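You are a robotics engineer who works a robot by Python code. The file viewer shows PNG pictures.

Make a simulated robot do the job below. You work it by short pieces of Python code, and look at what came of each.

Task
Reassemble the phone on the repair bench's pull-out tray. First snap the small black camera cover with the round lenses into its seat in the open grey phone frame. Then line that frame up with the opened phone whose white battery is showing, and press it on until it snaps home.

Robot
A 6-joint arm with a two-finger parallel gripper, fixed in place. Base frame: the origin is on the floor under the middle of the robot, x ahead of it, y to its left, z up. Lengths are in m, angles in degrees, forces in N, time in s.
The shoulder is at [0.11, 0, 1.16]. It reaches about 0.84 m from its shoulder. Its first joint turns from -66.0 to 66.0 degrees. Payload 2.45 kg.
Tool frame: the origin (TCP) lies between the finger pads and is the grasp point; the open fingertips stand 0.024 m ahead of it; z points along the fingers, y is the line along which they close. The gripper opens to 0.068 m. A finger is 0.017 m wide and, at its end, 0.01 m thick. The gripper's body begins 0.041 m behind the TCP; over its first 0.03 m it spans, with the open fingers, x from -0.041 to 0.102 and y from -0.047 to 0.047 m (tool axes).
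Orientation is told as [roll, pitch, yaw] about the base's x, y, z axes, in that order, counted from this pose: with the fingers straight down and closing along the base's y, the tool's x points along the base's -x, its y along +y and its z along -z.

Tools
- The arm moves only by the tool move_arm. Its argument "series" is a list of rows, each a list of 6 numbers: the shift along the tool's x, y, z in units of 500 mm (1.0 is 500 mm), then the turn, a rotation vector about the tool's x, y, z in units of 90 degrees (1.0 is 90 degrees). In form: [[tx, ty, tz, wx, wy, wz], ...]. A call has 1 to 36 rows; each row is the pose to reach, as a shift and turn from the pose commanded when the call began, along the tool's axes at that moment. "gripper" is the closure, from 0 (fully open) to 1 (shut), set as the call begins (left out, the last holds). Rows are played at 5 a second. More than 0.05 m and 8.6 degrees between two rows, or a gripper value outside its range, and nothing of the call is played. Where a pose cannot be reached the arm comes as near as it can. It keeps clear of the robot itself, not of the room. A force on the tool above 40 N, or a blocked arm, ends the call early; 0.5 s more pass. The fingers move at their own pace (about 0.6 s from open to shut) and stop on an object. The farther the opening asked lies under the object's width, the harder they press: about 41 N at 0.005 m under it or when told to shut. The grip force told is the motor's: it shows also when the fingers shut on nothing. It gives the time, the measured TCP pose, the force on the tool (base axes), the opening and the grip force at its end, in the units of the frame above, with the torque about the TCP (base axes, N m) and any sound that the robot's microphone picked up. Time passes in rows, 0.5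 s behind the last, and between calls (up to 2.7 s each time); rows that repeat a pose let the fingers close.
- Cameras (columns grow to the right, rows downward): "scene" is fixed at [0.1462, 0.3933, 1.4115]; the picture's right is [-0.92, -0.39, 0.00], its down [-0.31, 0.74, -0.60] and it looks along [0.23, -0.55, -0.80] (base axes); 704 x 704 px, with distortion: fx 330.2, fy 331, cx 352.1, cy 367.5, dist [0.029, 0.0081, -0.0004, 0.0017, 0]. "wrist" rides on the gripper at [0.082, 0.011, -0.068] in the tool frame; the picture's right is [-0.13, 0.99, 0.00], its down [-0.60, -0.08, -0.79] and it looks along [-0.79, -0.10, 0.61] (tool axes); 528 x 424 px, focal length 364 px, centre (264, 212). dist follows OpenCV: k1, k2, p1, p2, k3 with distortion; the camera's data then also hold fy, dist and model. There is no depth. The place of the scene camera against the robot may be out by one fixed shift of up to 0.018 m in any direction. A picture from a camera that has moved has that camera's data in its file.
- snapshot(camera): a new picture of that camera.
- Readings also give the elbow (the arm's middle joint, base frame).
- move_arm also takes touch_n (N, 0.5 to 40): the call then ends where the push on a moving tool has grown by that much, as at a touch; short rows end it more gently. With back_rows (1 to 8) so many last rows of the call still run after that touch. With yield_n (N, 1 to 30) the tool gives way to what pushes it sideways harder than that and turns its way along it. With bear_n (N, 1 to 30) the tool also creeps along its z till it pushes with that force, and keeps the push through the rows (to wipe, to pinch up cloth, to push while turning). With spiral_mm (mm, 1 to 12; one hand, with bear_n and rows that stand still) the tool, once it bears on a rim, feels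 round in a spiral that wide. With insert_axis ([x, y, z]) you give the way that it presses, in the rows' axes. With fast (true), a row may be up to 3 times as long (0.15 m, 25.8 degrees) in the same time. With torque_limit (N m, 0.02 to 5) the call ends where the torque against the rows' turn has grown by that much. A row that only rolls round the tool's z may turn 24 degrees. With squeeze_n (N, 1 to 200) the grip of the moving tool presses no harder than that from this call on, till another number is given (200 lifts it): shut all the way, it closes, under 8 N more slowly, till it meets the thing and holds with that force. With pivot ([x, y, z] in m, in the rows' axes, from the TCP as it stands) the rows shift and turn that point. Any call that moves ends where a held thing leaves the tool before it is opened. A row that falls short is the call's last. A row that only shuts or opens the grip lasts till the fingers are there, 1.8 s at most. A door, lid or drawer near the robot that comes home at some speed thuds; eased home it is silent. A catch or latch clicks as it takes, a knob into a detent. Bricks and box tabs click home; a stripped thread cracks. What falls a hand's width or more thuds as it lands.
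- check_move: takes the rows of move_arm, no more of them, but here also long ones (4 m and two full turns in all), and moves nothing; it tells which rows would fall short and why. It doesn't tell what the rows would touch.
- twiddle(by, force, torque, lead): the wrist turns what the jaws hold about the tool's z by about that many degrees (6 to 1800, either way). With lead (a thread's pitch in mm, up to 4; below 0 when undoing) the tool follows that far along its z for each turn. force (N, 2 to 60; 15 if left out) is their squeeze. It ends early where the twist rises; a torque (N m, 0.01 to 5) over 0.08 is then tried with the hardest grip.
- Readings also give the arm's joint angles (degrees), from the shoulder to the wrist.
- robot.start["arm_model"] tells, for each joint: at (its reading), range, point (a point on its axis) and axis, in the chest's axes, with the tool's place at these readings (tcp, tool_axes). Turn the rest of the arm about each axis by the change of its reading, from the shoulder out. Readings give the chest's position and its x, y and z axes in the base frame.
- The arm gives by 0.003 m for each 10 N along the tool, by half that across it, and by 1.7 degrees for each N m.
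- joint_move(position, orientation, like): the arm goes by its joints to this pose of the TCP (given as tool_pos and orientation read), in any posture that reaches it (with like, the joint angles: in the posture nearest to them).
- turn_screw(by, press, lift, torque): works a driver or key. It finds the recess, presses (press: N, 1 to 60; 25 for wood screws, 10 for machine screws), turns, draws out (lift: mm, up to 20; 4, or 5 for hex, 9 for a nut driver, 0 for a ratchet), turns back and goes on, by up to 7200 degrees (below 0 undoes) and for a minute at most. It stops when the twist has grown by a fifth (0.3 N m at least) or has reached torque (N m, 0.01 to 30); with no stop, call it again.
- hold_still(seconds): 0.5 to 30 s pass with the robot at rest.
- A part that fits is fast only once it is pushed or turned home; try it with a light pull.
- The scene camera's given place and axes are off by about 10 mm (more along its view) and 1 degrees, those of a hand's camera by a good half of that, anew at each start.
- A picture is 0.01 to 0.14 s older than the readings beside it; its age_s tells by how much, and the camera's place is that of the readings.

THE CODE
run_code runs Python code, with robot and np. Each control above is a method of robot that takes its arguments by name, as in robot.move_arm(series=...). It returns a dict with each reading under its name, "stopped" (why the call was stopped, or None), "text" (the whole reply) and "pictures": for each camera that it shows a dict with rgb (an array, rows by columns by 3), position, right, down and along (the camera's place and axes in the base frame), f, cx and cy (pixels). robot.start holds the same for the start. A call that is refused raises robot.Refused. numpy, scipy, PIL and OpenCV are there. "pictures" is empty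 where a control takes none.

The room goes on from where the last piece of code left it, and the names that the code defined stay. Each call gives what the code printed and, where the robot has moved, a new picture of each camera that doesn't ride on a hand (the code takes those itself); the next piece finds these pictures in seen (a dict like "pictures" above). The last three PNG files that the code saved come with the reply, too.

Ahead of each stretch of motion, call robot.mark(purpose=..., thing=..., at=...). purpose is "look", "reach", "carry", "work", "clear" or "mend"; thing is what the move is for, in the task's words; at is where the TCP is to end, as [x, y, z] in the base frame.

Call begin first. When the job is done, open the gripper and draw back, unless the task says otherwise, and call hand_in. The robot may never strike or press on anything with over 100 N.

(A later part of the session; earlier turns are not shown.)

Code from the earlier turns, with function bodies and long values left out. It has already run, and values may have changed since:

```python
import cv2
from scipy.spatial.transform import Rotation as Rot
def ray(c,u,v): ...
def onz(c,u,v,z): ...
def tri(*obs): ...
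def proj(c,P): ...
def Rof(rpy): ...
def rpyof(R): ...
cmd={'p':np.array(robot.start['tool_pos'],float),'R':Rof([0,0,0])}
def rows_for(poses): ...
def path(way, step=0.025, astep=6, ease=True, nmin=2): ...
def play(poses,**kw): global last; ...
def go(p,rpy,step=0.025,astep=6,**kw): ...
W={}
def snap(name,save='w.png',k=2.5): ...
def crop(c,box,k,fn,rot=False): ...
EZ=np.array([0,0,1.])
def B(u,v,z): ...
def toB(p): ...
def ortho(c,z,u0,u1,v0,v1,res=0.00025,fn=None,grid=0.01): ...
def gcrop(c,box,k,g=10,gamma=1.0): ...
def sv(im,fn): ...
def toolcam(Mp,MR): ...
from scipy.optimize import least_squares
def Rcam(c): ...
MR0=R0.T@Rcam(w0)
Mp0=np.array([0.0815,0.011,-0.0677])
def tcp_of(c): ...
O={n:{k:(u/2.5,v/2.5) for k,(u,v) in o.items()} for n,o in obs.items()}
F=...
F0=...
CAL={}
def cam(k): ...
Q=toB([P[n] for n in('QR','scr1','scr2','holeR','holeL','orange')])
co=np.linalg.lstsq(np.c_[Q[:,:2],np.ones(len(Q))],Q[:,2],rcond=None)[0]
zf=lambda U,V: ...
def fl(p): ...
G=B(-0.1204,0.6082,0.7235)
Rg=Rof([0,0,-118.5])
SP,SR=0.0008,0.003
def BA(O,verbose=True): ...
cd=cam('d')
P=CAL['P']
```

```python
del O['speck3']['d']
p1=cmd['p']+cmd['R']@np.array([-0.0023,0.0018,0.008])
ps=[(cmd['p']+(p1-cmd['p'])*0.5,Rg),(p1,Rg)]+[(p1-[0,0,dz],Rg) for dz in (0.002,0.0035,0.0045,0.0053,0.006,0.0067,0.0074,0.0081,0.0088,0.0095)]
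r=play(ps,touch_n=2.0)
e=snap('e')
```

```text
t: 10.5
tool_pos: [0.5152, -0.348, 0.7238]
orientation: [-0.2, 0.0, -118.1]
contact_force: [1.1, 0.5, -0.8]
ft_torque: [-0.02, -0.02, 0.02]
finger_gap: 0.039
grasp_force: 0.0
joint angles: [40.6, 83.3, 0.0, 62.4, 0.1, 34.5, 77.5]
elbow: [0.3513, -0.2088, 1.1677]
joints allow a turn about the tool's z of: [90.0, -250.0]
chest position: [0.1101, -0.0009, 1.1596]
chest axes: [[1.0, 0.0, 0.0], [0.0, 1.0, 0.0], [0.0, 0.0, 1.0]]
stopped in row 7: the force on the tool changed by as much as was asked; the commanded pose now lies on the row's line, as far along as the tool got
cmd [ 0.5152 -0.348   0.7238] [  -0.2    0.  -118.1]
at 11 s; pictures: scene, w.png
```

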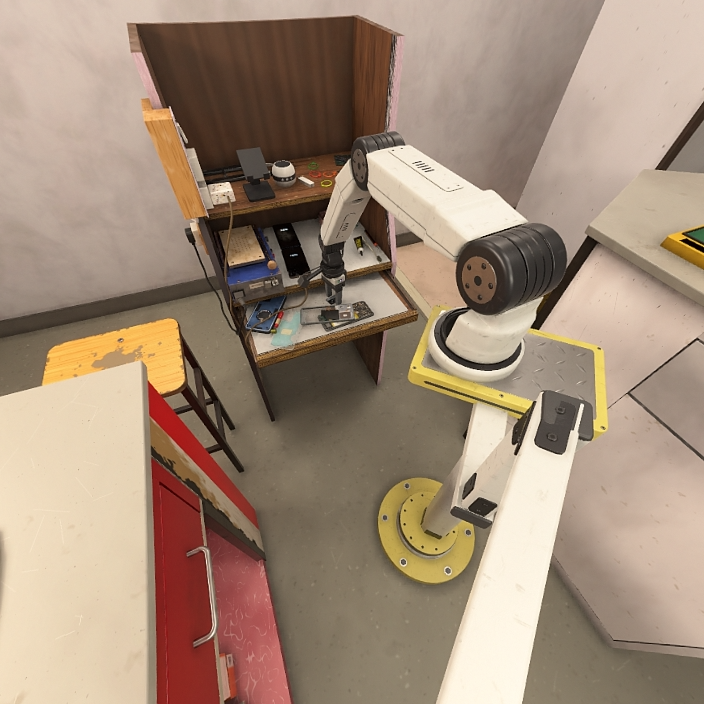

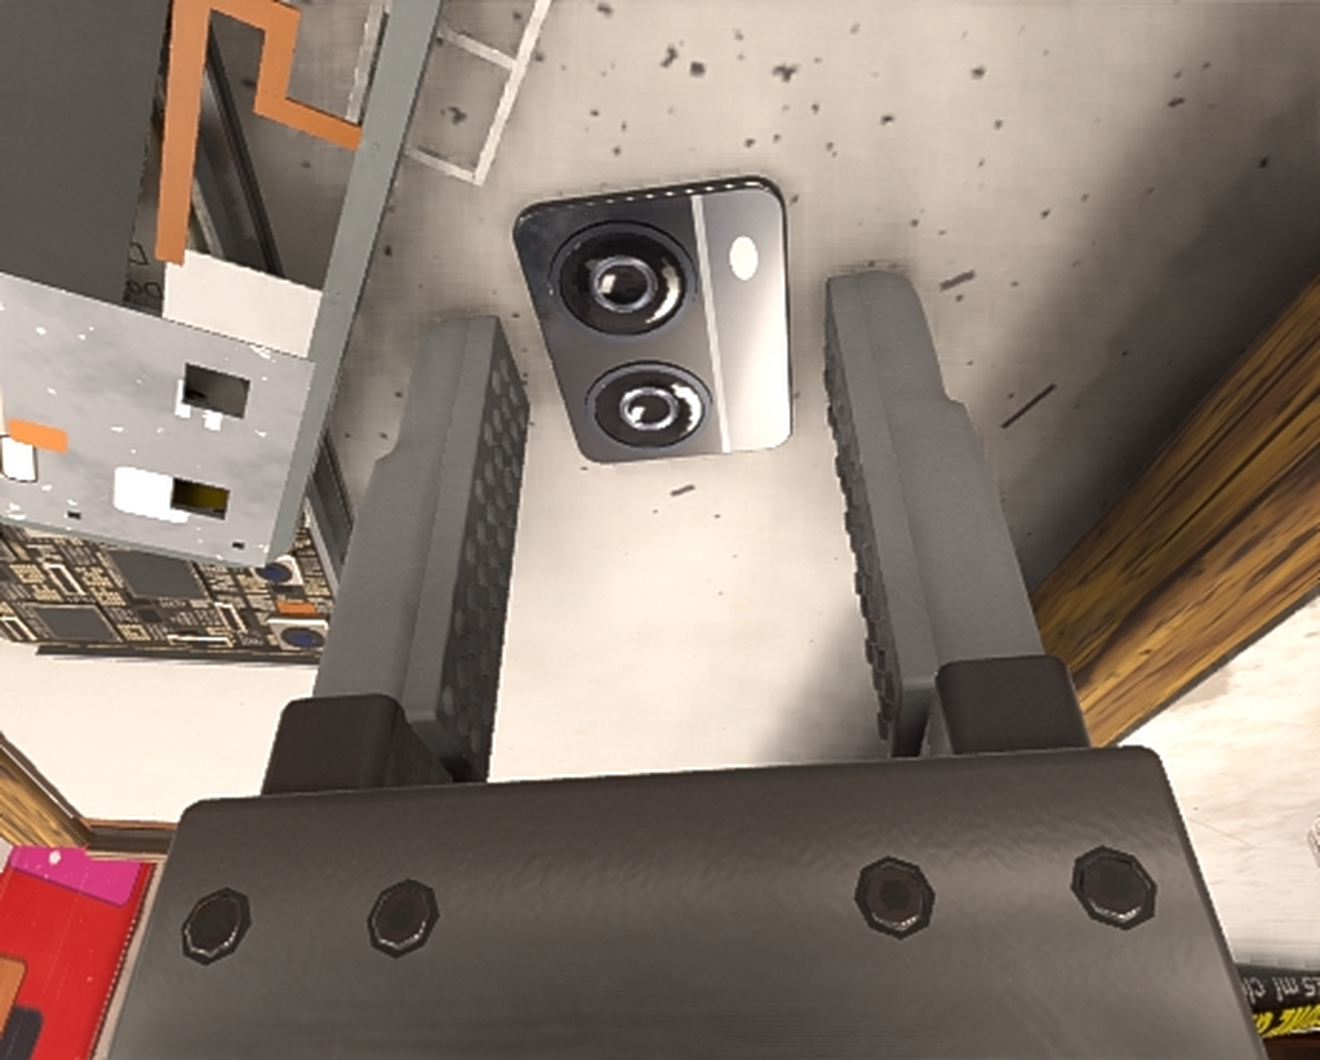

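```python
for n,uv in {'scr1':(238,545),'holeR':(200,497),'holeL':(216,391),'orange':(37,436),'lensL':(623,284),'lensR':(649,410),'flash':(743,258),'pcam2':(274,572),'pcam1':(301,637),'speck':(683,490),'speck4':(1029,406)}.items(): O[n]['e']=(uv[0]/2.5,uv[1]/2.5)
def add(n,**kw):
    O.setdefault(n,{}).update({k:(u/2.5,v/2.5) for k,(u,v) in kw.items()})
add('sp5',c=(1147,207),d=(955,238),e=(957,281))
add('sp6',c=(1009,63),d=(716,34),e=(698,69))
add('sp7',c=(1188,65),d=(974,37),e=(979,72))
add('sp8',c=(1118,97),d=(891,82),e=(887,119))
BA(O)
ce=cam('e');P=CAL['P']
for n in('lensL','lensR','flash','speck','sp5','sp6','sp8'): print(n,(ce['R'].T@(P[n]-ce['tcp'])*1e3).round(1))
```

```text
mount d mm [-3.96 -2.18  3.63] deg [-0.16 -0.34  0.15] sd [0.63 0.35 0.91] [0.13 0.23 0.17] rms 0.47
a [ 0.3  0.4 -0.1] [-0.01 -0.03  0.06] tcp [-126.1  447.   801.7] [  0.2   12.04 -44.71] cmd [-127.3  445.5  800. ] meas [-125.2  446.7  801.4]
b [-0.5 -0.2 -0. ] [ 0.04  0.03 -0.01] tcp [-119.7  536.1  786.2] [-3.000e-02  1.500e-01 -7.202e+01] cmd [-120.  535.  785.] meas [-120.   536.6  786.5]
c [ 0.6 -0.   0.2] [-0.01 -0.03  0.03] tcp [-135.4  556.7  776.6] [  -0.2     0.12 -118.14] cmd [-135.  555.  775.] meas [-135.   557.   776.1]
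d [-0.5  0.  -0.2] [ 0.    0.   -0.01] tcp [-120.6  607.9  735.1] [  -0.26    0.12 -118.19] cmd [-120.4  608.2  735.5] meas [-120.2  608.3  735.8]
e [ 0.1 -0.1  0.1] [-0.01  0.02 -0.02] tcp [-119.2  610.5  723.8] [-1.7000e-01  4.0000e-02 -1.1815e+02] cmd [-118.2  610.4  723.8] meas [-118.2  610.4  723.8]
QR [-116.9  516.6  712.6] [0.2, 0.1, 0.1]
scr1 [-83.5 554.5 711.6] [0.1, 0.2, 0.2, 0.1, 0.1]
scr2 [-93.3 518.  713.3] [0.0, 0.0]
holeR [-93.4 551.5 711.2] [0.3, 0.2, 0.1, 0.2, 0.2]
holeL [-113.5  557.6  710.5] [0.1, 0.3, 0.3, 0.2, 0.1]
orange [-104.   535.4  712.2] [0.2, 0.3, 0.4, 0.2, 0.1]
lensR [-108.2  609.6  700.1] [0.4, 0.3, 0.1, 0.3]
lensL [-128.2  603.6  699.9] [0.1, 0.3, 1.0, 0.1, 0.4]
flash [-134.2  616.6  700.3] [0.1, 0.2, 0.3, 0.2, 0.1]
pcam1 [-46.5 556.4 705.1] [0.2, 0.3, 0.5, 0.4]
pcam2 [-67.3 555.1 705.1] [0.8, 0.2, 0.3, 0.4, 0.1]
chip [-60.9 535.5 703. ] [0.2, 0.1]
chip2 [-66.9 510.3 702.9] [0.0, 0.0]
speck [-89.6 617.8 698.2] [0.1, 0.1, 0.1, 0.1]
speck2 [-176.8  616.7  698.9] [0.1, 0.0]
speck3 [-94.9 645.5 698.9] [0.0, 0.0]
speck4 [-115.3  661.8  698.3] [0.3, 0.0, 0.2, 0.1]
sp5 [-133.5  643.3  698.2] [0.2, 0.3, 0.1]
sp6 [-153.2  607.6  697.7] [0.2, 0.2, 0.2]
sp7 [-157.6  634.8  698.4] [0.2, 0.0, 0.1]
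sp8 [-149.9  628.9  694.9] [0.6, 0.4, 0.2]
lensL [10.7 -4.  23.9]
lensR [-10.3  -4.   23.7]
flash [12.6 10.2 23.4]
speck [-30.4  -1.5  25.6]
sp5 [ 4.2 35.6 25.5]
sp6 [33.4  7.1 26.1]
sp8 [24.1 26.6 28.8]
at 11 s; pictures: none, as the robot has not moved
```

```python
cmd['R']=Rg
r=play([(cmd['p'],cmd['R'])]*4,bear_n=3)
f=snap('f')
```

```text
t: 11.5
tool_pos: [0.5153, -0.3481, 0.7237]
orientation: [-0.1, 0.0, -118.1]
contact_force: [-1.7, 1.2, 3.0]
mean force: [-1.14, 1.0, 3.3]
ft_torque: [-0.04, -0.01, 0.01]
finger_gap: 0.0389
grasp_force: 0.1
joint angles: [40.6, 83.3, 0.0, 62.4, 0.1, 34.4, 77.5]
elbow: [0.3513, -0.2088, 1.1677]
joints allow a turn about the tool's z of: [90.0, -250.0]
chest position: [0.11, -0.0009, 1.1596]
chest axes: [[1.0, 0.0, 0.0001], [0.0, 1.0, 0.0], [-0.0001, 0.0, 1.0]]
cmd [ 0.5153 -0.3481  0.7237] [-1.000e-01  0.000e+00 -1.181e+02]
at 12 s; pictures: scene, w.png
```

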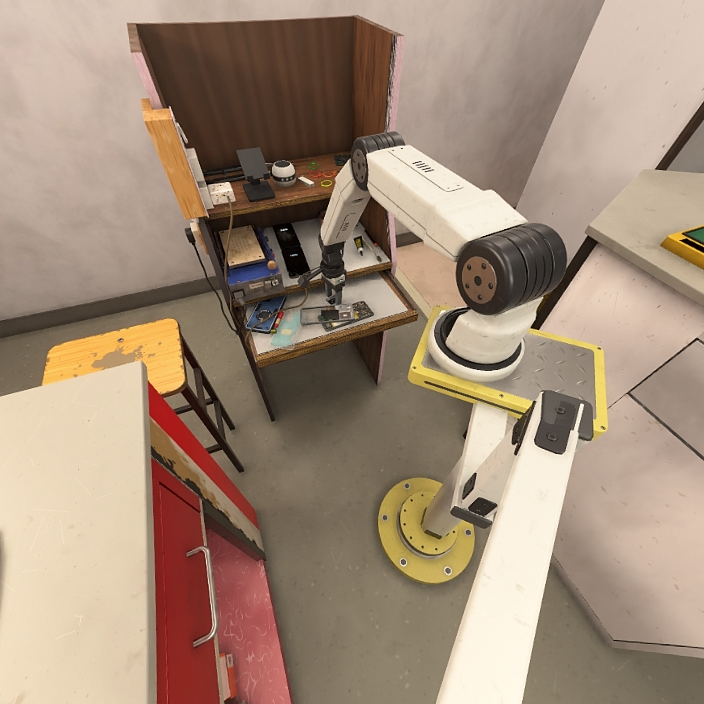

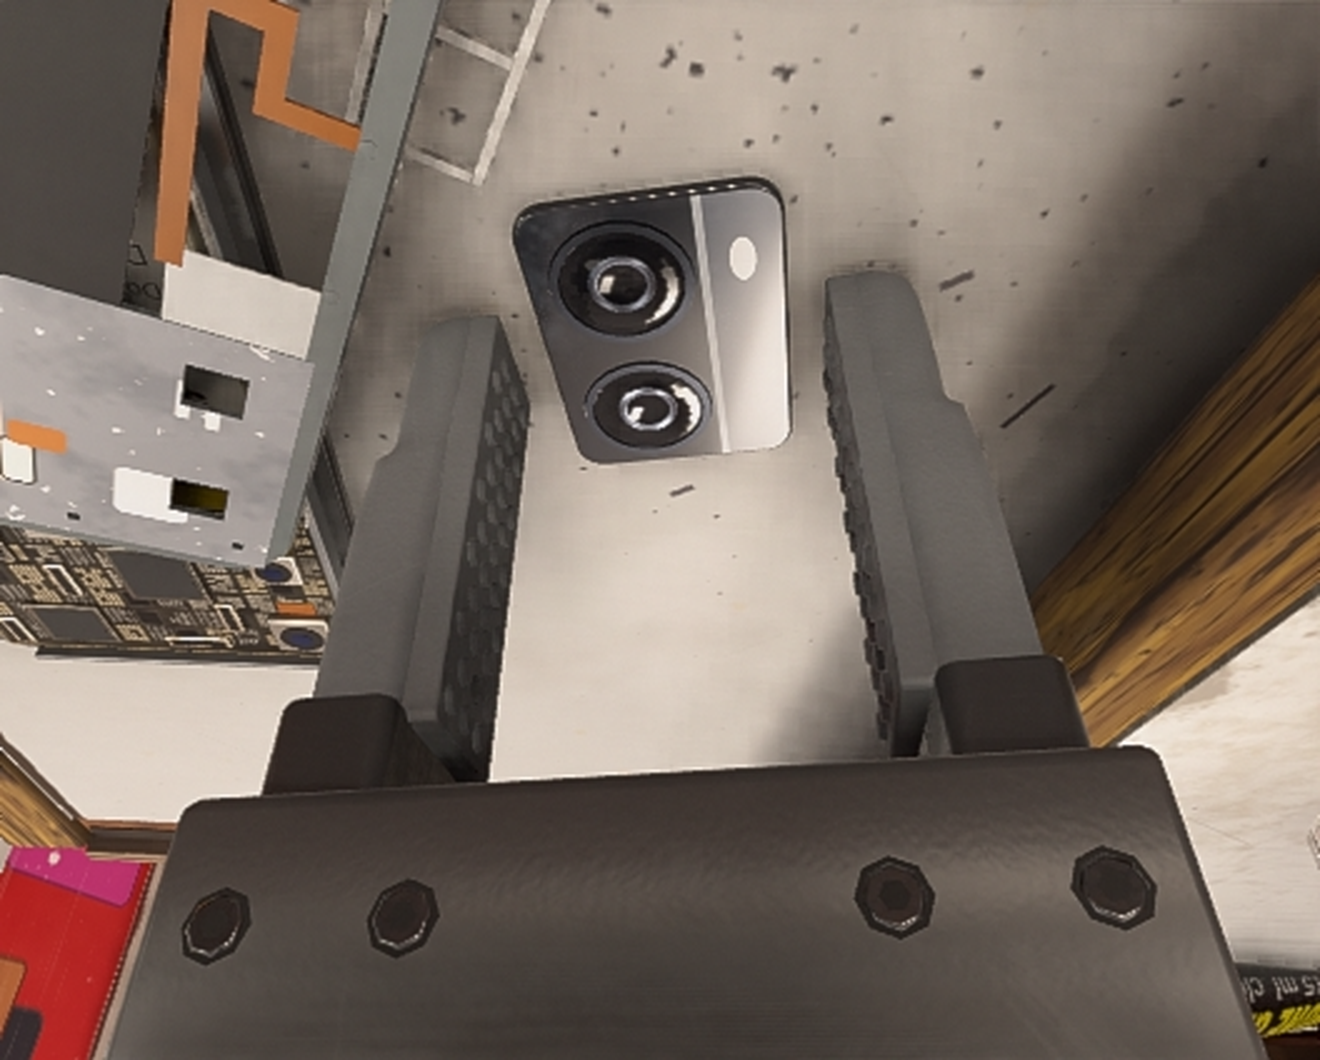

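```python
cmd['R']=Rg;cmd['p']=np.array([p1[0],p1[1],0.7228])
r=play([(cmd['p']+[0,0,0.0006],Rg)]*5,gripper=1,squeeze_n=15)
g=snap('g')
```

```text
t: 13.3
tool_pos: [0.5152, -0.3476, 0.7238]
orientation: [-0.1, 0.1, -118.6]
contact_force: [-0.2, 0.2, 1.0]
mean force: [-0.01, 0.13, 0.2]
ft_torque: [-0.02, 0.02, -0.02]
finger_gap: 0.0305
grasp_force: 12.0
joint angles: [40.6, 83.2, 0.0, 62.7, 0.0, 34.1, 78.0]
elbow: [0.3472, -0.2055, 1.1686]
joints allow a turn about the tool's z of: [90.0, -250.0]
chest position: [0.1101, -0.0009, 1.1596]
chest axes: [[1.0, 0.0, 0.0], [0.0, 1.0, 0.0], [0.0, 0.0, 1.0]]
cmd [ 0.5157 -0.3478  0.7234] [   0.     0.  -118.5]
at 13 s; pictures: scene, w.png
```

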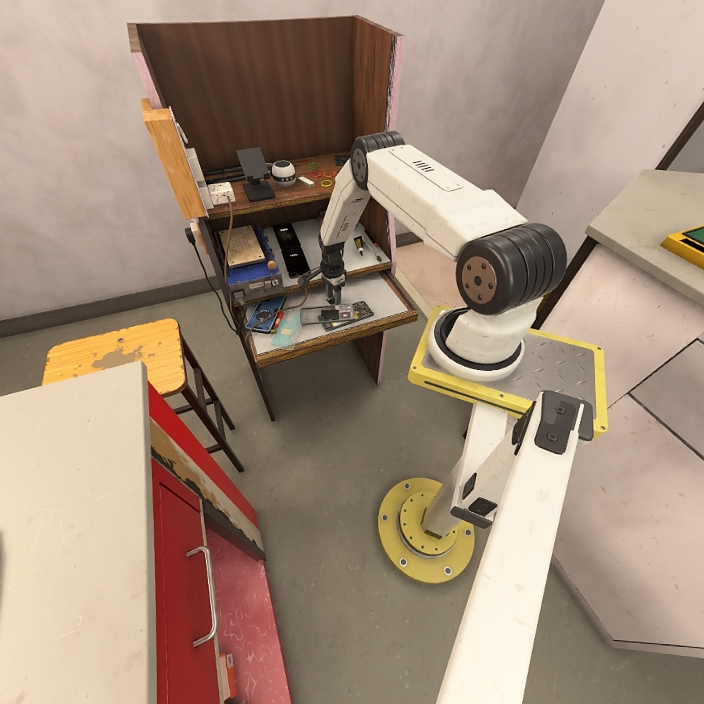

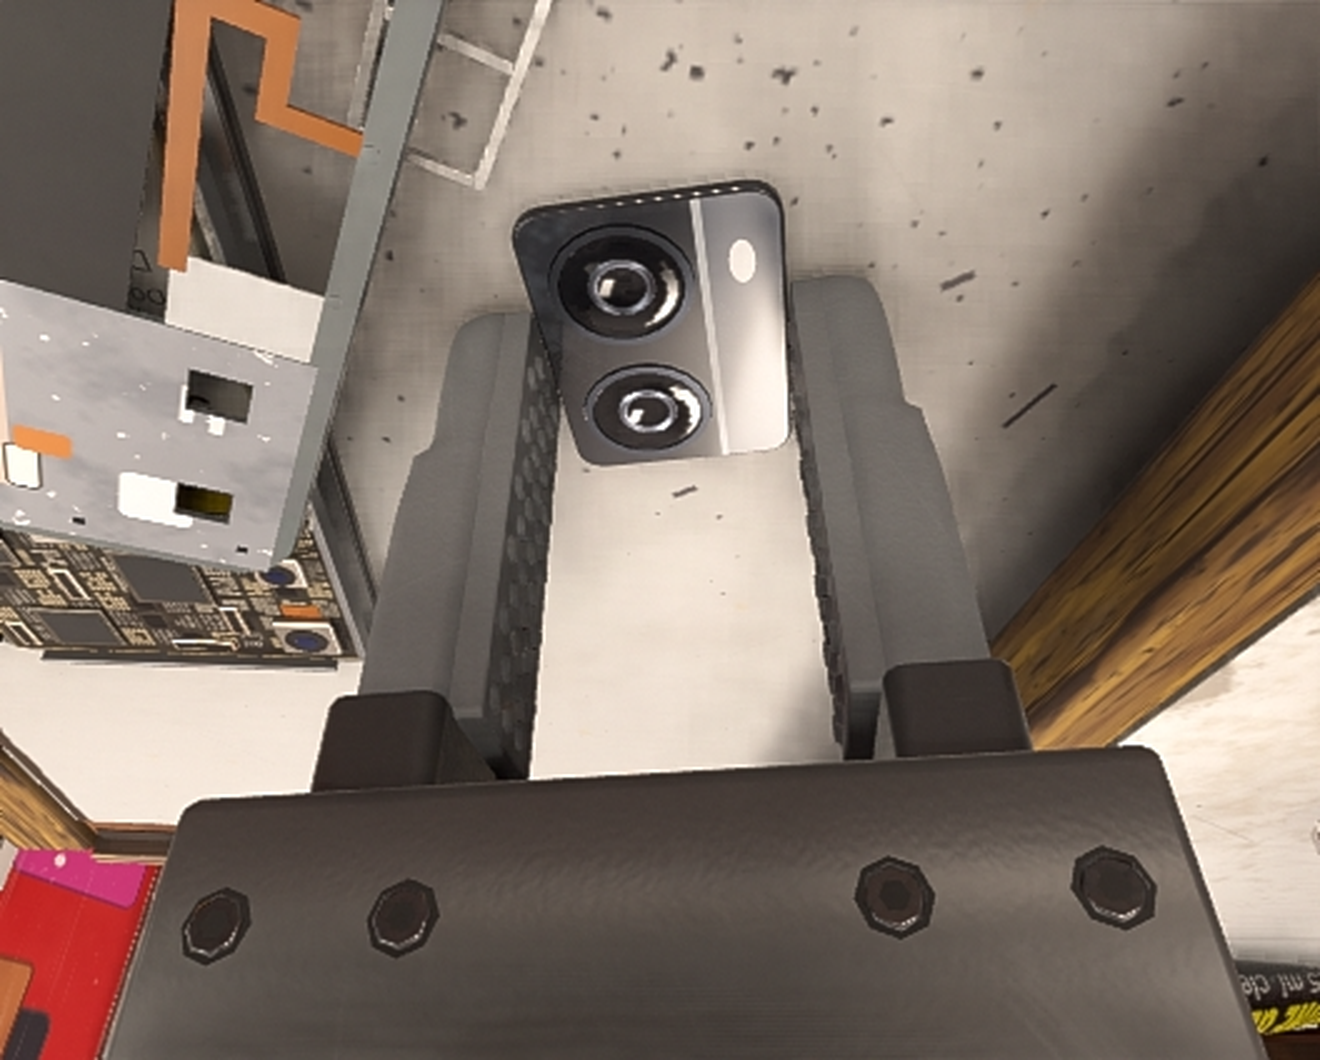

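```python
P=CAL['P'];hm=(P['holeL']+P['holeR'])/2
seat=hm-0.00365*B(0.287,0.958,0)
print(toB(seat))
robot.mark(purpose='carry',thing='small black camera cover',at=fl(seat+[0,0,0.025]))
pa=cmd['p'].copy();pb=seat+[0,0,0.025+0.04]
ps=[(pa+[0,0,0.003],Rg),(pa+[0,0,0.010],Rg),(pa+[0,0,0.019],Rg)]
n=24
for i in range(1,n+1):
    t=i/n;e_=0.5*t+0.5*(0.5-0.5*np.cos(np.pi*t));h=1-(1-t)**3;m=np.sin(np.pi/2*e_)
    p=pa+(pb-pa)*m;p[2]=pa[2]+0.022+(pb[2]-pa[2]-0.022)*h
    ps.append((p,Rof([0,0,-118.5+146.8*e_])))
print(robot.check_move(series=rows_for(ps))['text'])
r=play(ps);h=snap('h')
```

```text
[-0.10450376  0.55101486  0.71082657]
every row is in reach
t: 15.4
tool_pos: [0.5002, -0.3383, 0.764]
orientation: [0.3, -0.1, -91.7]
contact_force: [-0.7, 0.5, -0.9]
ft_torque: [-0.02, -0.04, 0.01]
finger_gap: 0.0212
grasp_force: 0.1
joint angles: [40.9, 74.4, 0.0, 74.2, 0.2, 31.2, 50.6]
elbow: [0.3458, -0.205, 1.2175]
joints allow a turn about the tool's z of: [120.0, -220.0]
chest position: [0.1101, -0.0009, 1.1596]
chest axes: [[1.0, 0.0, 0.0], [0.0, 1.0, 0.0], [0.0, 0.0, 1.0]]
stopped in row 9: the held thing left the tool; the commanded pose is now the measured one
cmd [ 0.5002 -0.3383  0.764 ] [  0.3  -0.1 -91.7]
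at 15 s; pictures: scene, w.png
```

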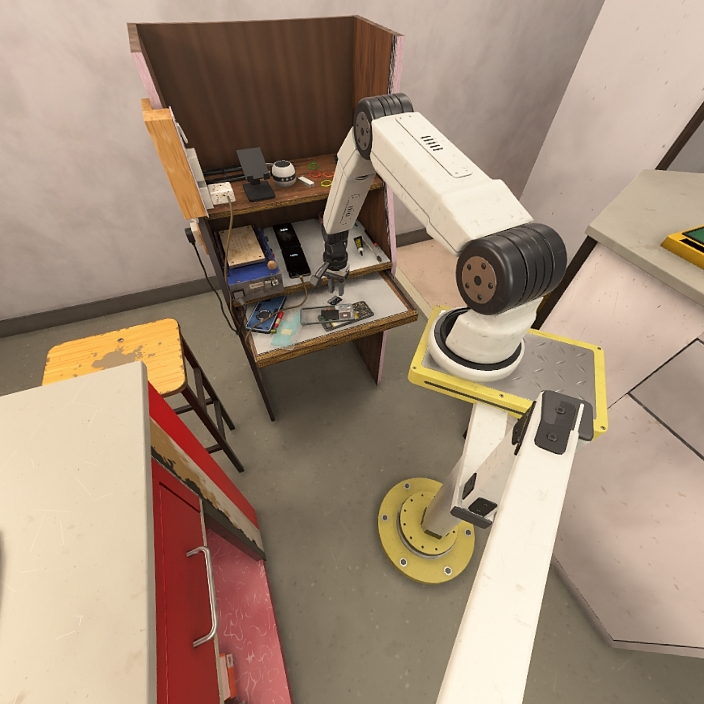

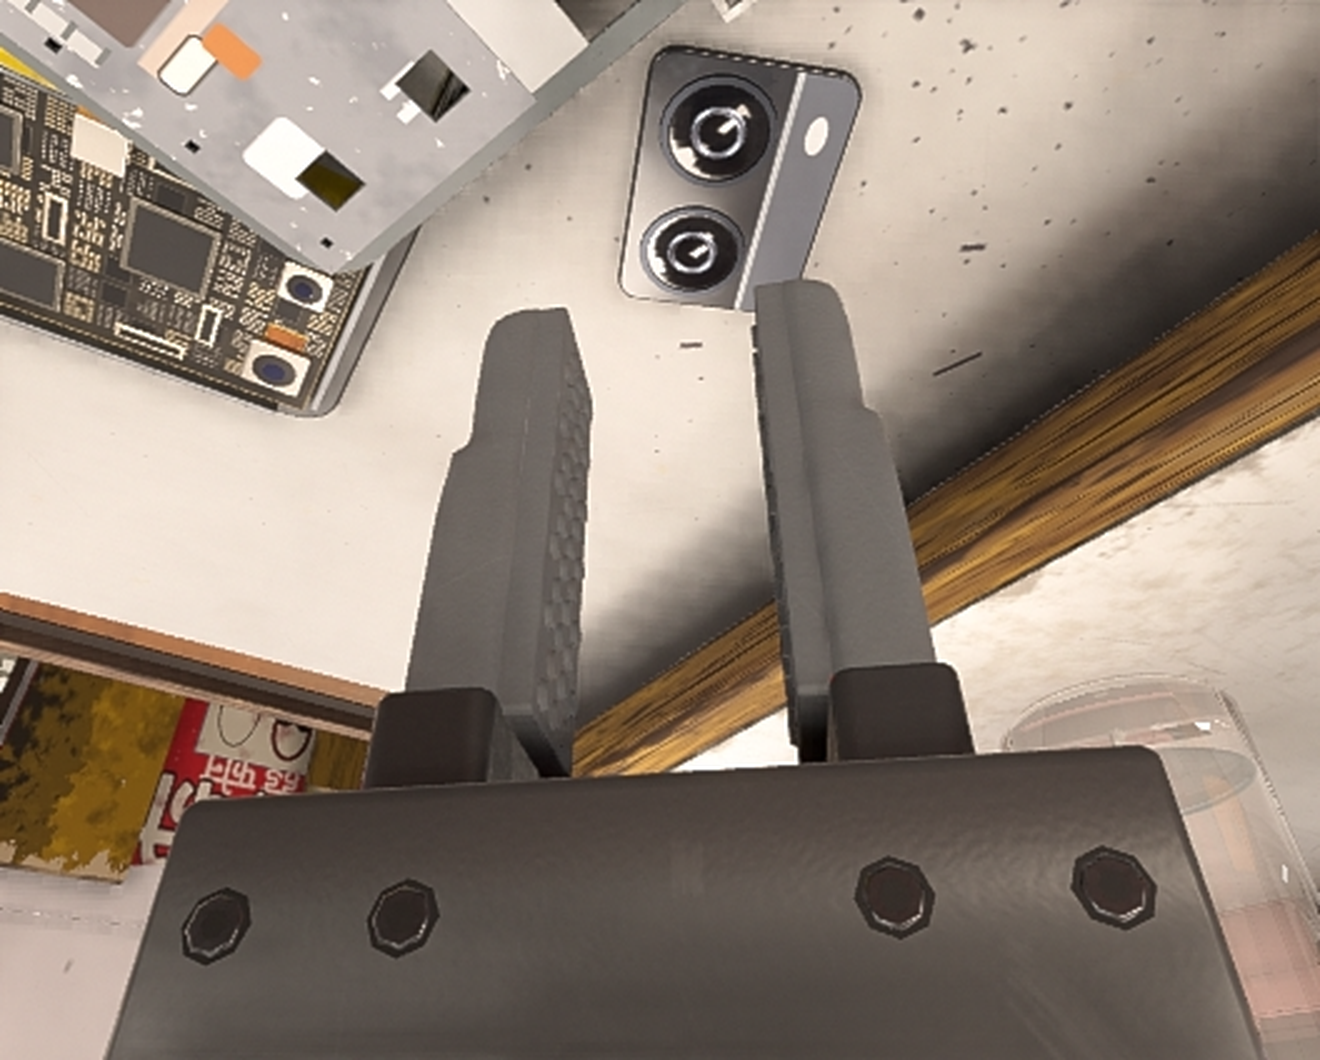

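```python
for n,uv in {'scr1':(327,243),'scr2':(53,44),'holeR':(330,180),'holeL':(434,86),'orange':(232,52),'pcam2':(304,290),'pcam1':(274,370),'speck':(691,345),'speck4':(958,364),'sp5':(973,247),'sp7':(1069,105),'chip':(169,246)}.items(): add(n,h=uv)
del O['sp8']
BA(O,False)
sv(np.hstack([ortho(cam(k),0.7003,-0.155,-0.08,0.575,0.645,0.0001) for k in 'eh']),'a.png')
sv(np.hstack([gcrop(f,(185,60,345,200),4.5,gamma=.7),gcrop(g,(185,60,345,200),4.5,gamma=.7)]),'b.png')
sv(np.hstack([gcrop(g,(195,110,245,175),14,gamma=.7),gcrop(g,(295,100,345,165),14,gamma=.7)]),'c.png')
```

```text
mount d mm [-3.97 -2.19  3.69] deg [-0.16 -0.36  0.15] sd [0.62 0.35 0.89] [0.12 0.22 0.17] rms 0.47
a [ 0.3  0.3 -0.1] [-0.01 -0.02  0.04] tcp [-126.1  447.   801.7] [  0.2   12.04 -44.73] cmd [-127.3  445.5  800. ] meas [-125.2  446.7  801.4]
b [-0.7 -0.2  0.1] [ 0.06  0.03 -0.04] tcp [-119.7  536.   786.3] [-3.000e-02  1.700e-01 -7.205e+01] cmd [-120.  535.  785.] meas [-120.   536.6  786.5]
c [0.5 0.1 0.3] [-0.01 -0.04  0.02] tcp [-135.4  556.6  776.7] [  -0.2     0.12 -118.15] cmd [-135.  555.  775.] meas [-135.   557.   776.1]
d [-0.5  0.1 -0.1] [-0.01  0.01  0.01] tcp [-120.6  607.8  735.2] [-2.6000e-01  1.0000e-01 -1.1817e+02] cmd [-120.4  608.2  735.5] meas [-120.2  608.3  735.8]
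e [-0.  -0.   0.1] [-0.03  0.03  0.  ] tcp [-119.2  610.4  723.9] [-1.7000e-01  3.0000e-02 -1.1812e+02] cmd [-118.2  610.4  723.8] meas [-118.2  610.4  723.8]
h [ 0.3 -0.3 -0.3] [-0.   -0.01  0.01] tcp [-115.2  592.8  762.7] [ 2.200e-01 -4.000e-02 -9.163e+01] cmd [-114.5  592.9  764. ] meas [-114.5  592.9  764. ]
at 15 s; pictures: a.png, b.png, c.png
```

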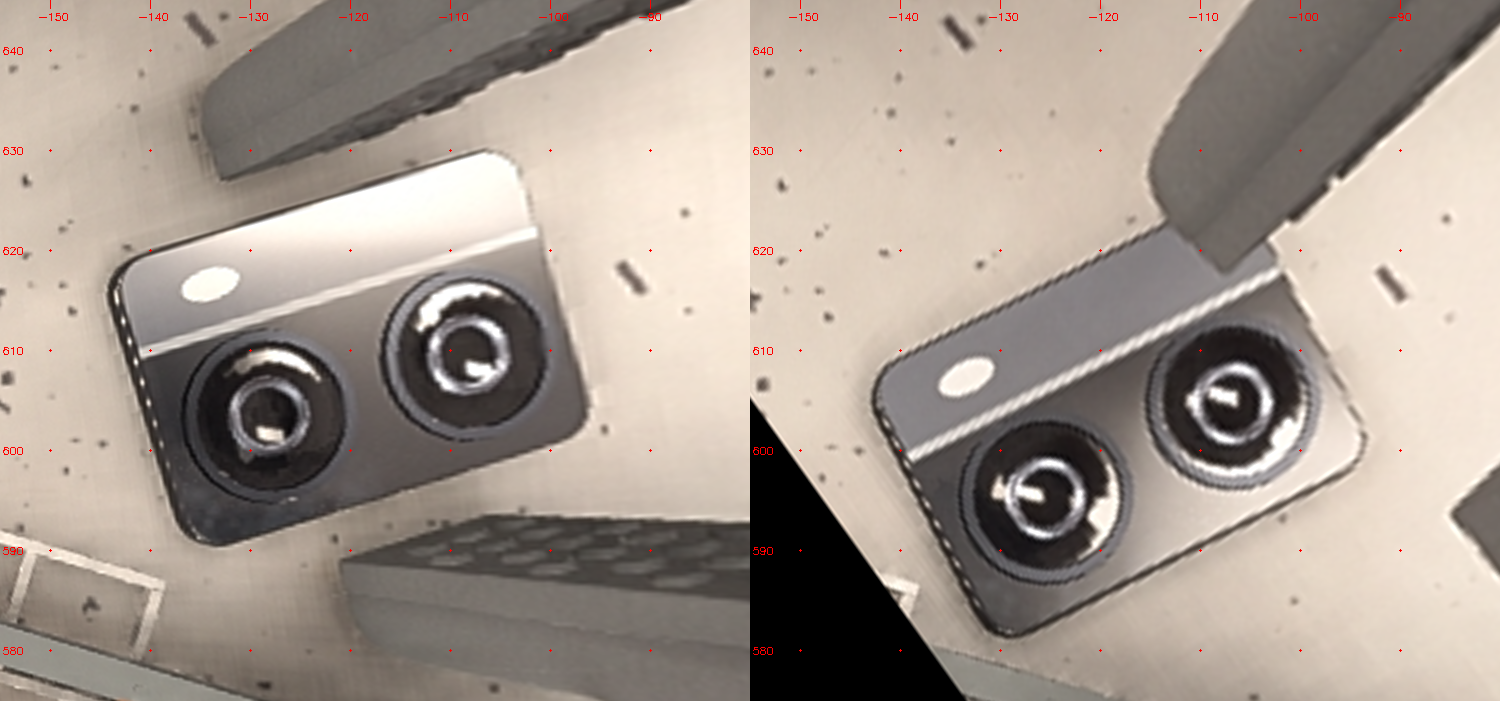

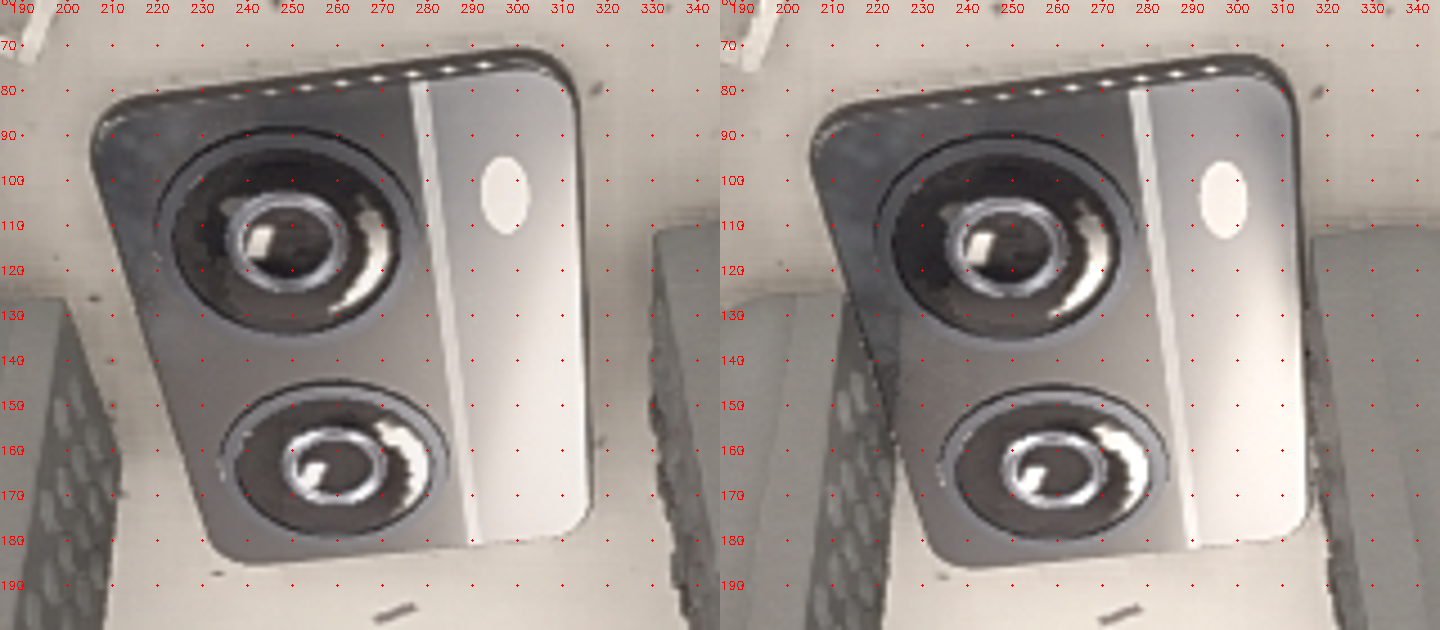

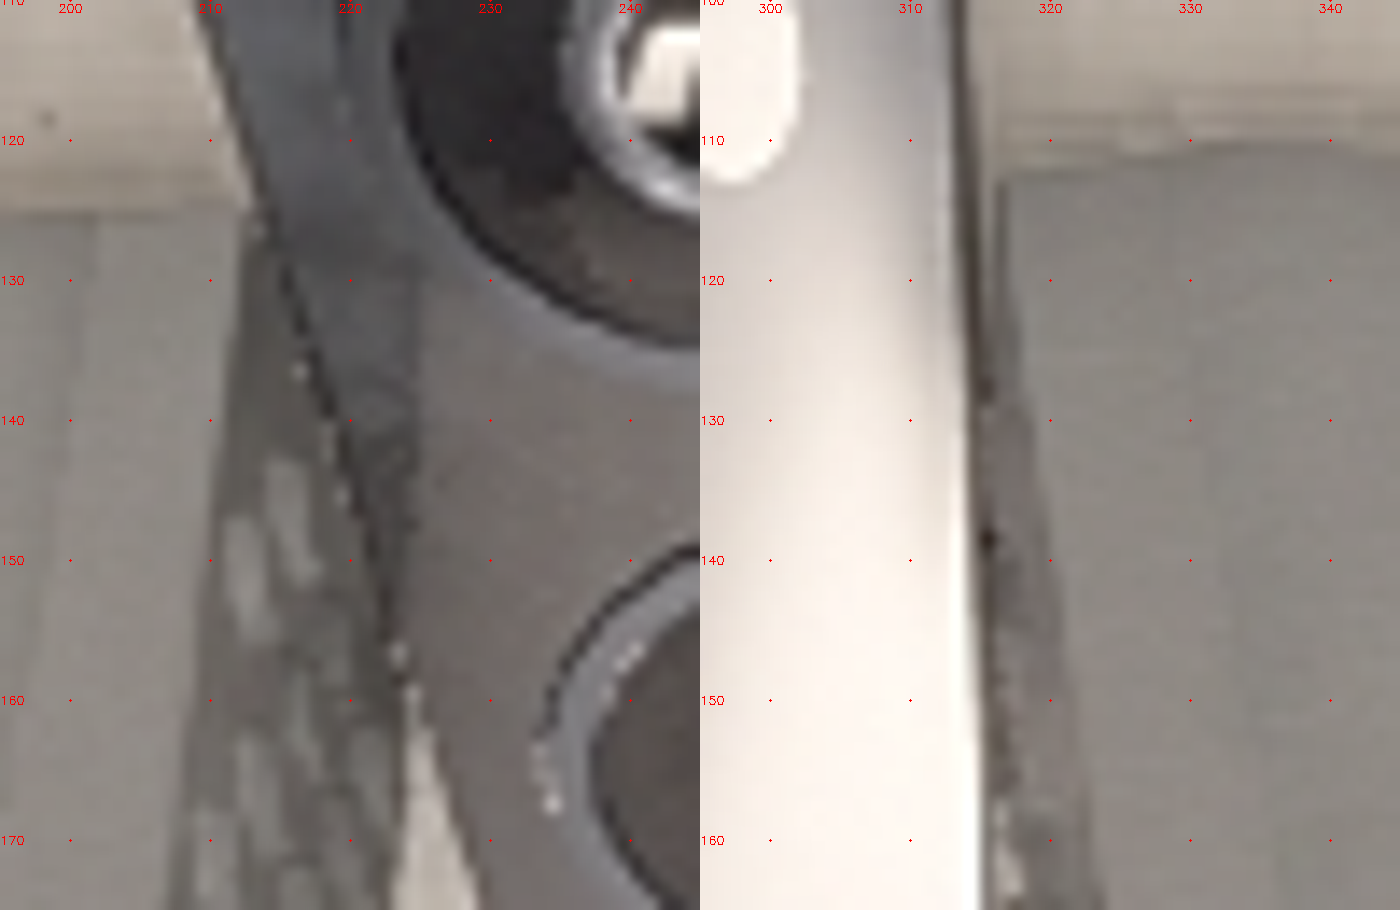

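```python
Lc=B(-0.1254,0.5954,0.7003);Rc_=B(-0.1068,0.6048,0.7003)
t_=(Rc_-Lc);t_/=np.linalg.norm(t_);n_=np.cross(EZ,t_);C=(Lc+Rc_)/2+0.0038*n_
yaw=np.degrees(np.arctan2(t_[1],t_[0]));print(toB(C),yaw)
ch=cam('h');cmd['p']=ch['tcp'].copy();cmd['R']=ch['R'].copy()
Rg=Rof([0,0,yaw]);G=np.array([C[0],C[1],0.7238])
robot.mark(purpose='mend',thing='small black camera cover',at=fl(G))
play(path([(G+[0,0,0.022],Rg),(G+[0,0,0.014],Rg)],0.012,5),gripper=0.465)
i_=snap('i');ci=cam('i');print(toB(ci['tcp'])*1e3,rpyof(ci['R']))
```

```text
[-0.11781398  0.6034915   0.7003    ] -108.1890456996513
t: 17.2
tool_pos: [0.5097, -0.3438, 0.7383]
orientation: [0.2, -0.1, -108.3]
contact_force: [0.1, -0.1, -0.3]
ft_torque: [0.02, -0.02, 0.02]
finger_gap: 0.0365
grasp_force: 0.0
joint angles: [40.7, 79.8, 0.0, 67.4, 0.0, 32.6, 67.4]
elbow: [0.3492, -0.208, 1.1872]
joints allow a turn about the tool's z of: [100.0, -240.0]
chest position: [0.1101, -0.0009, 1.1596]
chest axes: [[1.0, 0.0, 0.0], [0.0, 1.0, 0.0], [0.0, 0.0, 1.0]]
cmd [ 0.51   -0.3434  0.7378] [   0.     0.  -108.2]
[-117.81997845  603.02694411  737.4337216 ] [ 5.22702384e-02  1.09948964e-01 -1.08183383e+02]
at 17 s; pictures: scene, w.png
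```

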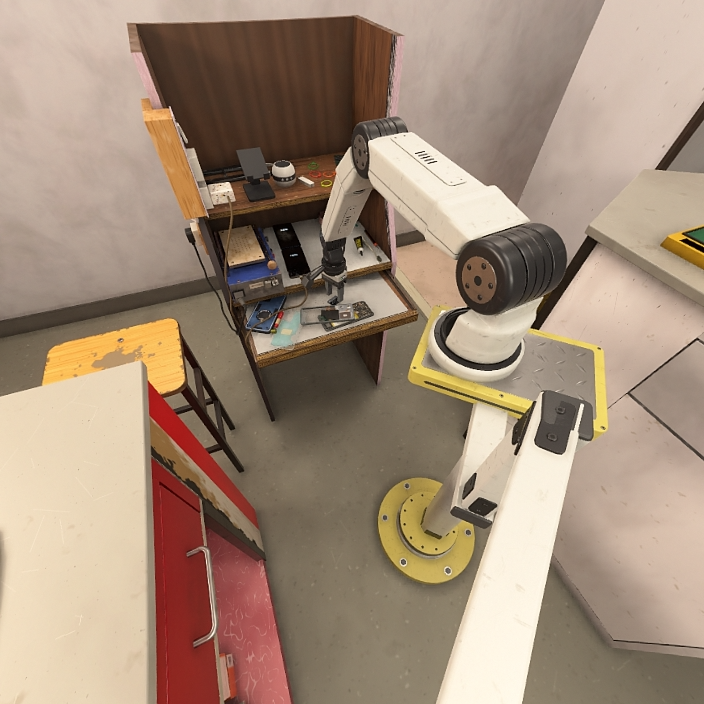

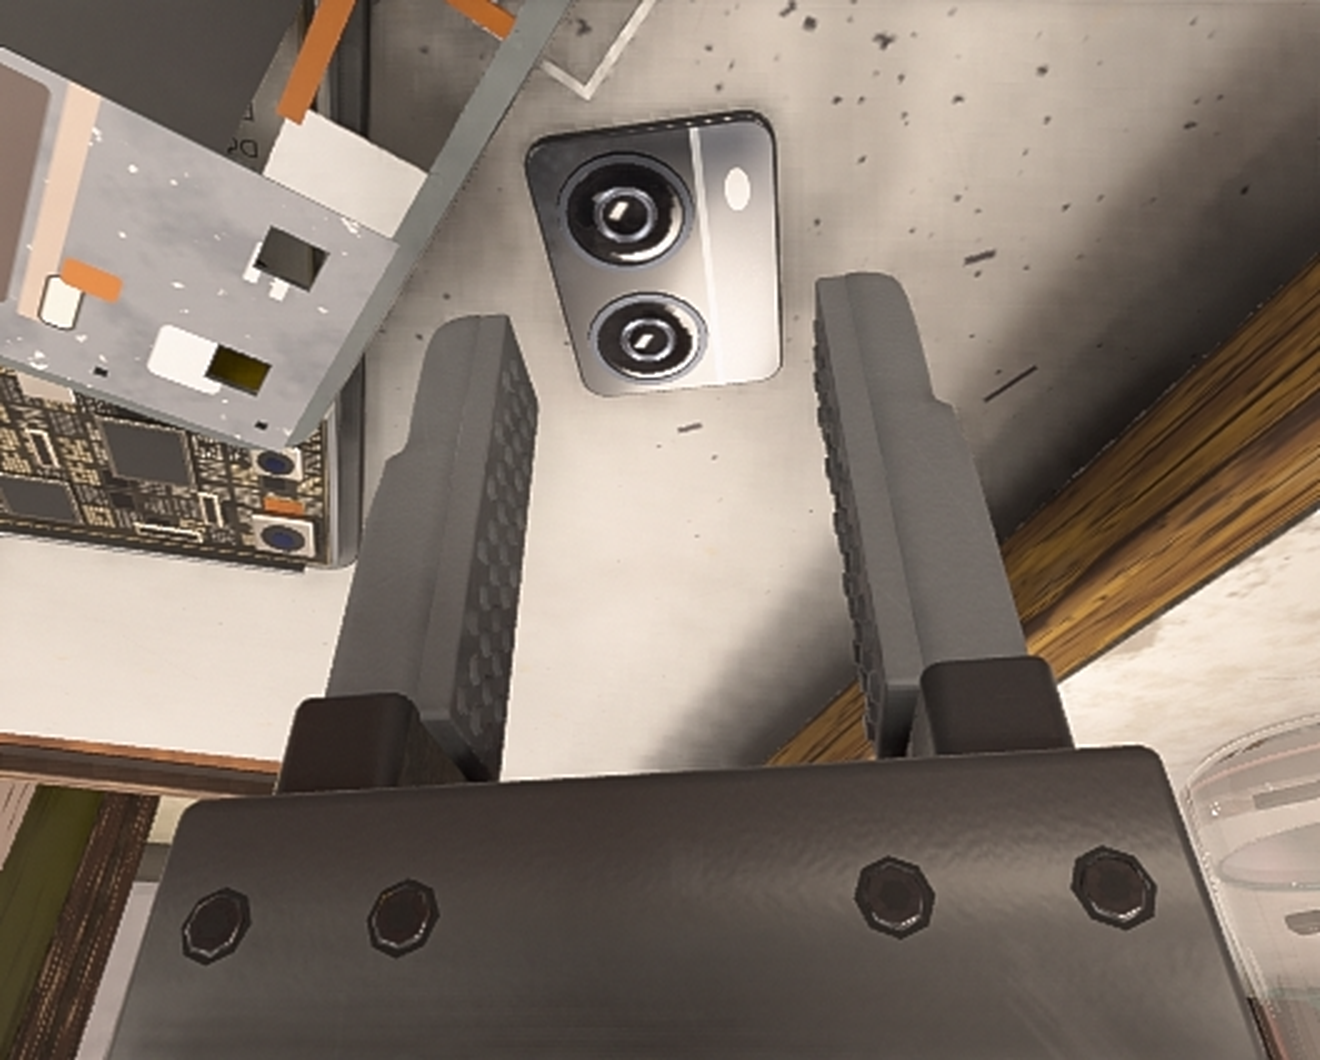

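```python
tc=toolcam(CAL['Mp'],CAL['MR'])
l1,l2=onz(tc,625/2.5,213/2.5,0.0375),onz(tc,647/2.5,340/2.5,0.0375);print(l1*1e3,l2*1e3)
off=(l1+l2)/2+[0,0.0038,0];off[2]=0;print(off)
assert np.abs(off).max()<0.002
p1=cmd['p']+cmd['R']@off
ps=[(np.array([p1[0],p1[1],z]),Rg) for z in (0.734,0.7295,0.7265,0.7245,0.7233,0.7227)]
play(ps)
j=snap('j',None)
play([(cmd['p'],Rg)]*6,gripper=1,squeeze_n=12,bear_n=3)
k_=snap('k')
```

```text
[10.95704216 -3.98251856 37.5       ] [-10.11730397  -4.22288926  37.5       ]
[ 0.00041987 -0.0003027   0.        ]
t: 18.5
tool_pos: [0.51, -0.3435, 0.7239]
orientation: [0.1, -0.2, -108.2]
contact_force: [0.1, 1.4, 2.9]
ft_torque: [0.06, 0.12, 0.0]
finger_gap: 0.0368
grasp_force: 0.5
joint angles: [40.7, 82.2, 0.0, 65.2, 0.0, 32.4, 67.4]
elbow: [0.3475, -0.2068, 1.1769]
joints allow a turn about the tool's z of: [100.0, -240.0]
chest position: [0.11, -0.0009, 1.1596]
chest axes: [[1.0, 0.0, 0.0001], [0.0, 1.0, 0.0], [-0.0001, 0.0, 1.0]]
cmd [ 0.5099 -0.3429  0.7227] [   0.     0.  -108.2]
t: 20.5
tool_pos: [0.5103, -0.3437, 0.7238]
orientation: [-0.1, -0.1, -108.0]
contact_force: [-0.5, 0.7, 3.4]
mean force: [-0.24, 0.24, 3.0]
ft_torque: [0.02, -0.03, -0.03]
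finger_gap: 0.0302
grasp_force: 10.0
joint angles: [40.7, 82.3, 0.0, 64.9, 0.0, 32.8, 67.5]
elbow: [0.3522, -0.2074, 1.1751]
joints allow a turn about the tool's z of: [100.0, -240.0]
chest position: [0.1101, -0.0009, 1.1596]
chest axes: [[1.0, 0.0, 0.0], [0.0, 1.0, 0.0], [0.0, 0.0, 1.0]]
cmd [ 0.5103 -0.3437  0.7238] [-1.00e-01 -1.00e-01 -1.08e+02]
at 21 s; pictures: scene, w.png
```

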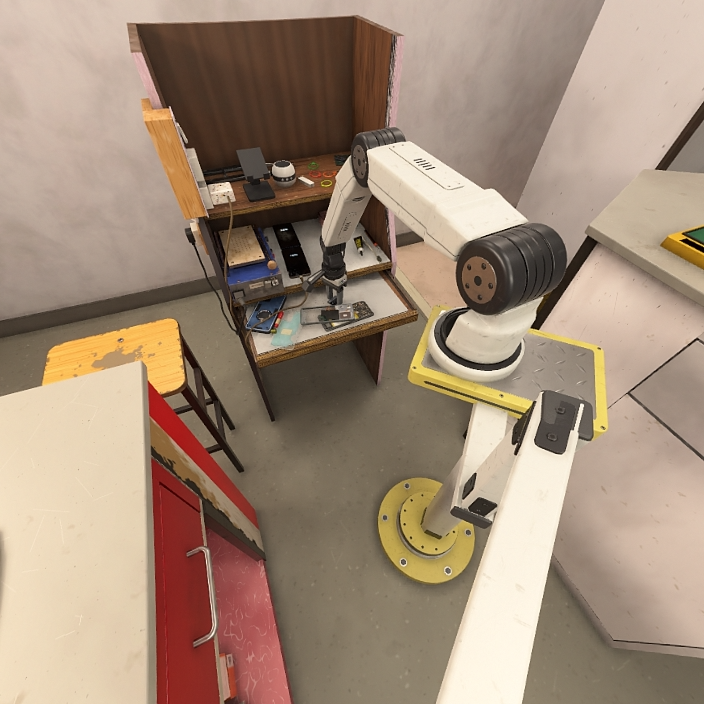

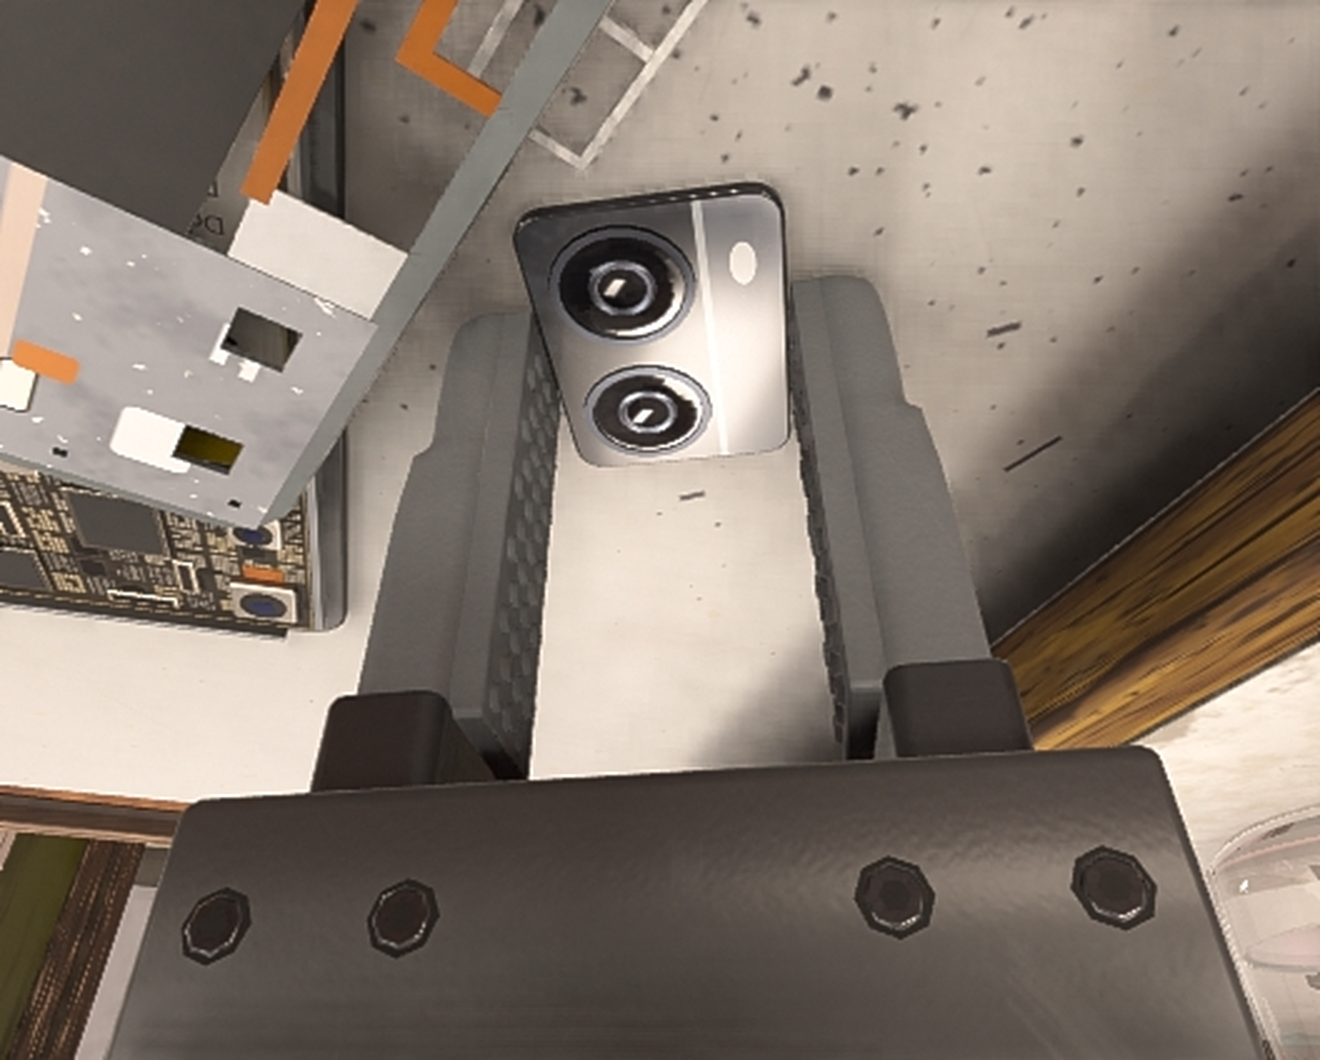

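```python
cmd['p']=np.array([p1[0],p1[1],0.7227]);cmd['R']=Rg
robot.mark(purpose='carry',thing='small black camera cover',at=fl(seat+[0,0,0.025]))
pa=cmd['p'].copy()
play([(pa+[0,0,z],Rg) for z in (0.001,0.002,0.0035,0.005,0.0065,0.008)])
l_=snap('l')
def track(c1,c2,u,v,r=9,s=6):
    g1=cv2.cvtColor(c1['rgb'],cv2.COLOR_RGB2GRAY).astype(np.float32);g2=cv2.cvtColor(c2['rgb'],cv2.COLOR_RGB2GRAY).astype(np.float32)
    u,v=int(u),int(v);K=8
    t=cv2.resize(g1[v-r:v+r,u-r:u+r],None,fx=K,fy=K,interpolation=cv2.INTER_CUBIC);im=cv2.resize(g2[v-r-s:v+r+s,u-r-s:u+r+s],None,fx=K,fy=K,interpolation=cv2.INTER_CUBIC)
    m=cv2.matchTemplate(im,t,cv2.TM_CCOEFF_NORMED);_,q,_,loc=cv2.minMaxLoc(m);return loc[0]/K-s,loc[1]/K-s,round(q,2)
def creep(a,b): print([track(W[a],W[b],u,v,r) for u,v,r in [(297,105,12),(210,88,10),(309,78,10),(235,183,9),(312,178,9)]])
creep('k','l');creep('g','k')
sv(np.hstack([gcrop(k_,(185,60,345,200),4.5,gamma=.7),gcrop(l_,(185,60,345,200),4.5,gamma=.7)]),'b.png')
```

```text
t: 22.2
tool_pos: [0.5106, -0.3436, 0.73]
orientation: [-0.1, -0.1, -108.0]
contact_force: [-0.1, 0.2, 0.1]
ft_torque: [0.01, 0.0, -0.03]
finger_gap: 0.0302
grasp_force: 10.5
joint angles: [40.6, 81.1, 0.0, 66.2, 0.0, 32.7, 67.5]
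elbow: [0.3532, -0.209, 1.1806]
joints allow a turn about the tool's z of: [100.0, -240.0]
chest position: [0.1101, -0.0009, 1.1596]
chest axes: [[1.0, 0.0, 0.0], [0.0, 1.0, 0.0], [0.0, 0.0, 1.0]]
cmd [ 0.5099 -0.3429  0.7307] [   0.     0.  -108.2]
[(0.0, 0.0, 1.0), (0.125, -0.125, 0.84), (0.125, 0.0, 0.87), (0.0, 0.0, 0.99), (0.0, 0.0, 0.99)]
[(0.125, 0.875, 0.89), (0.25, 0.375, 0.95), (0.5, 0.875, 0.93), (-0.75, 0.125, 0.92), (-0.375, -5.5, 0.86)]
at 22 s; pictures: scene, w.png, b.png
```

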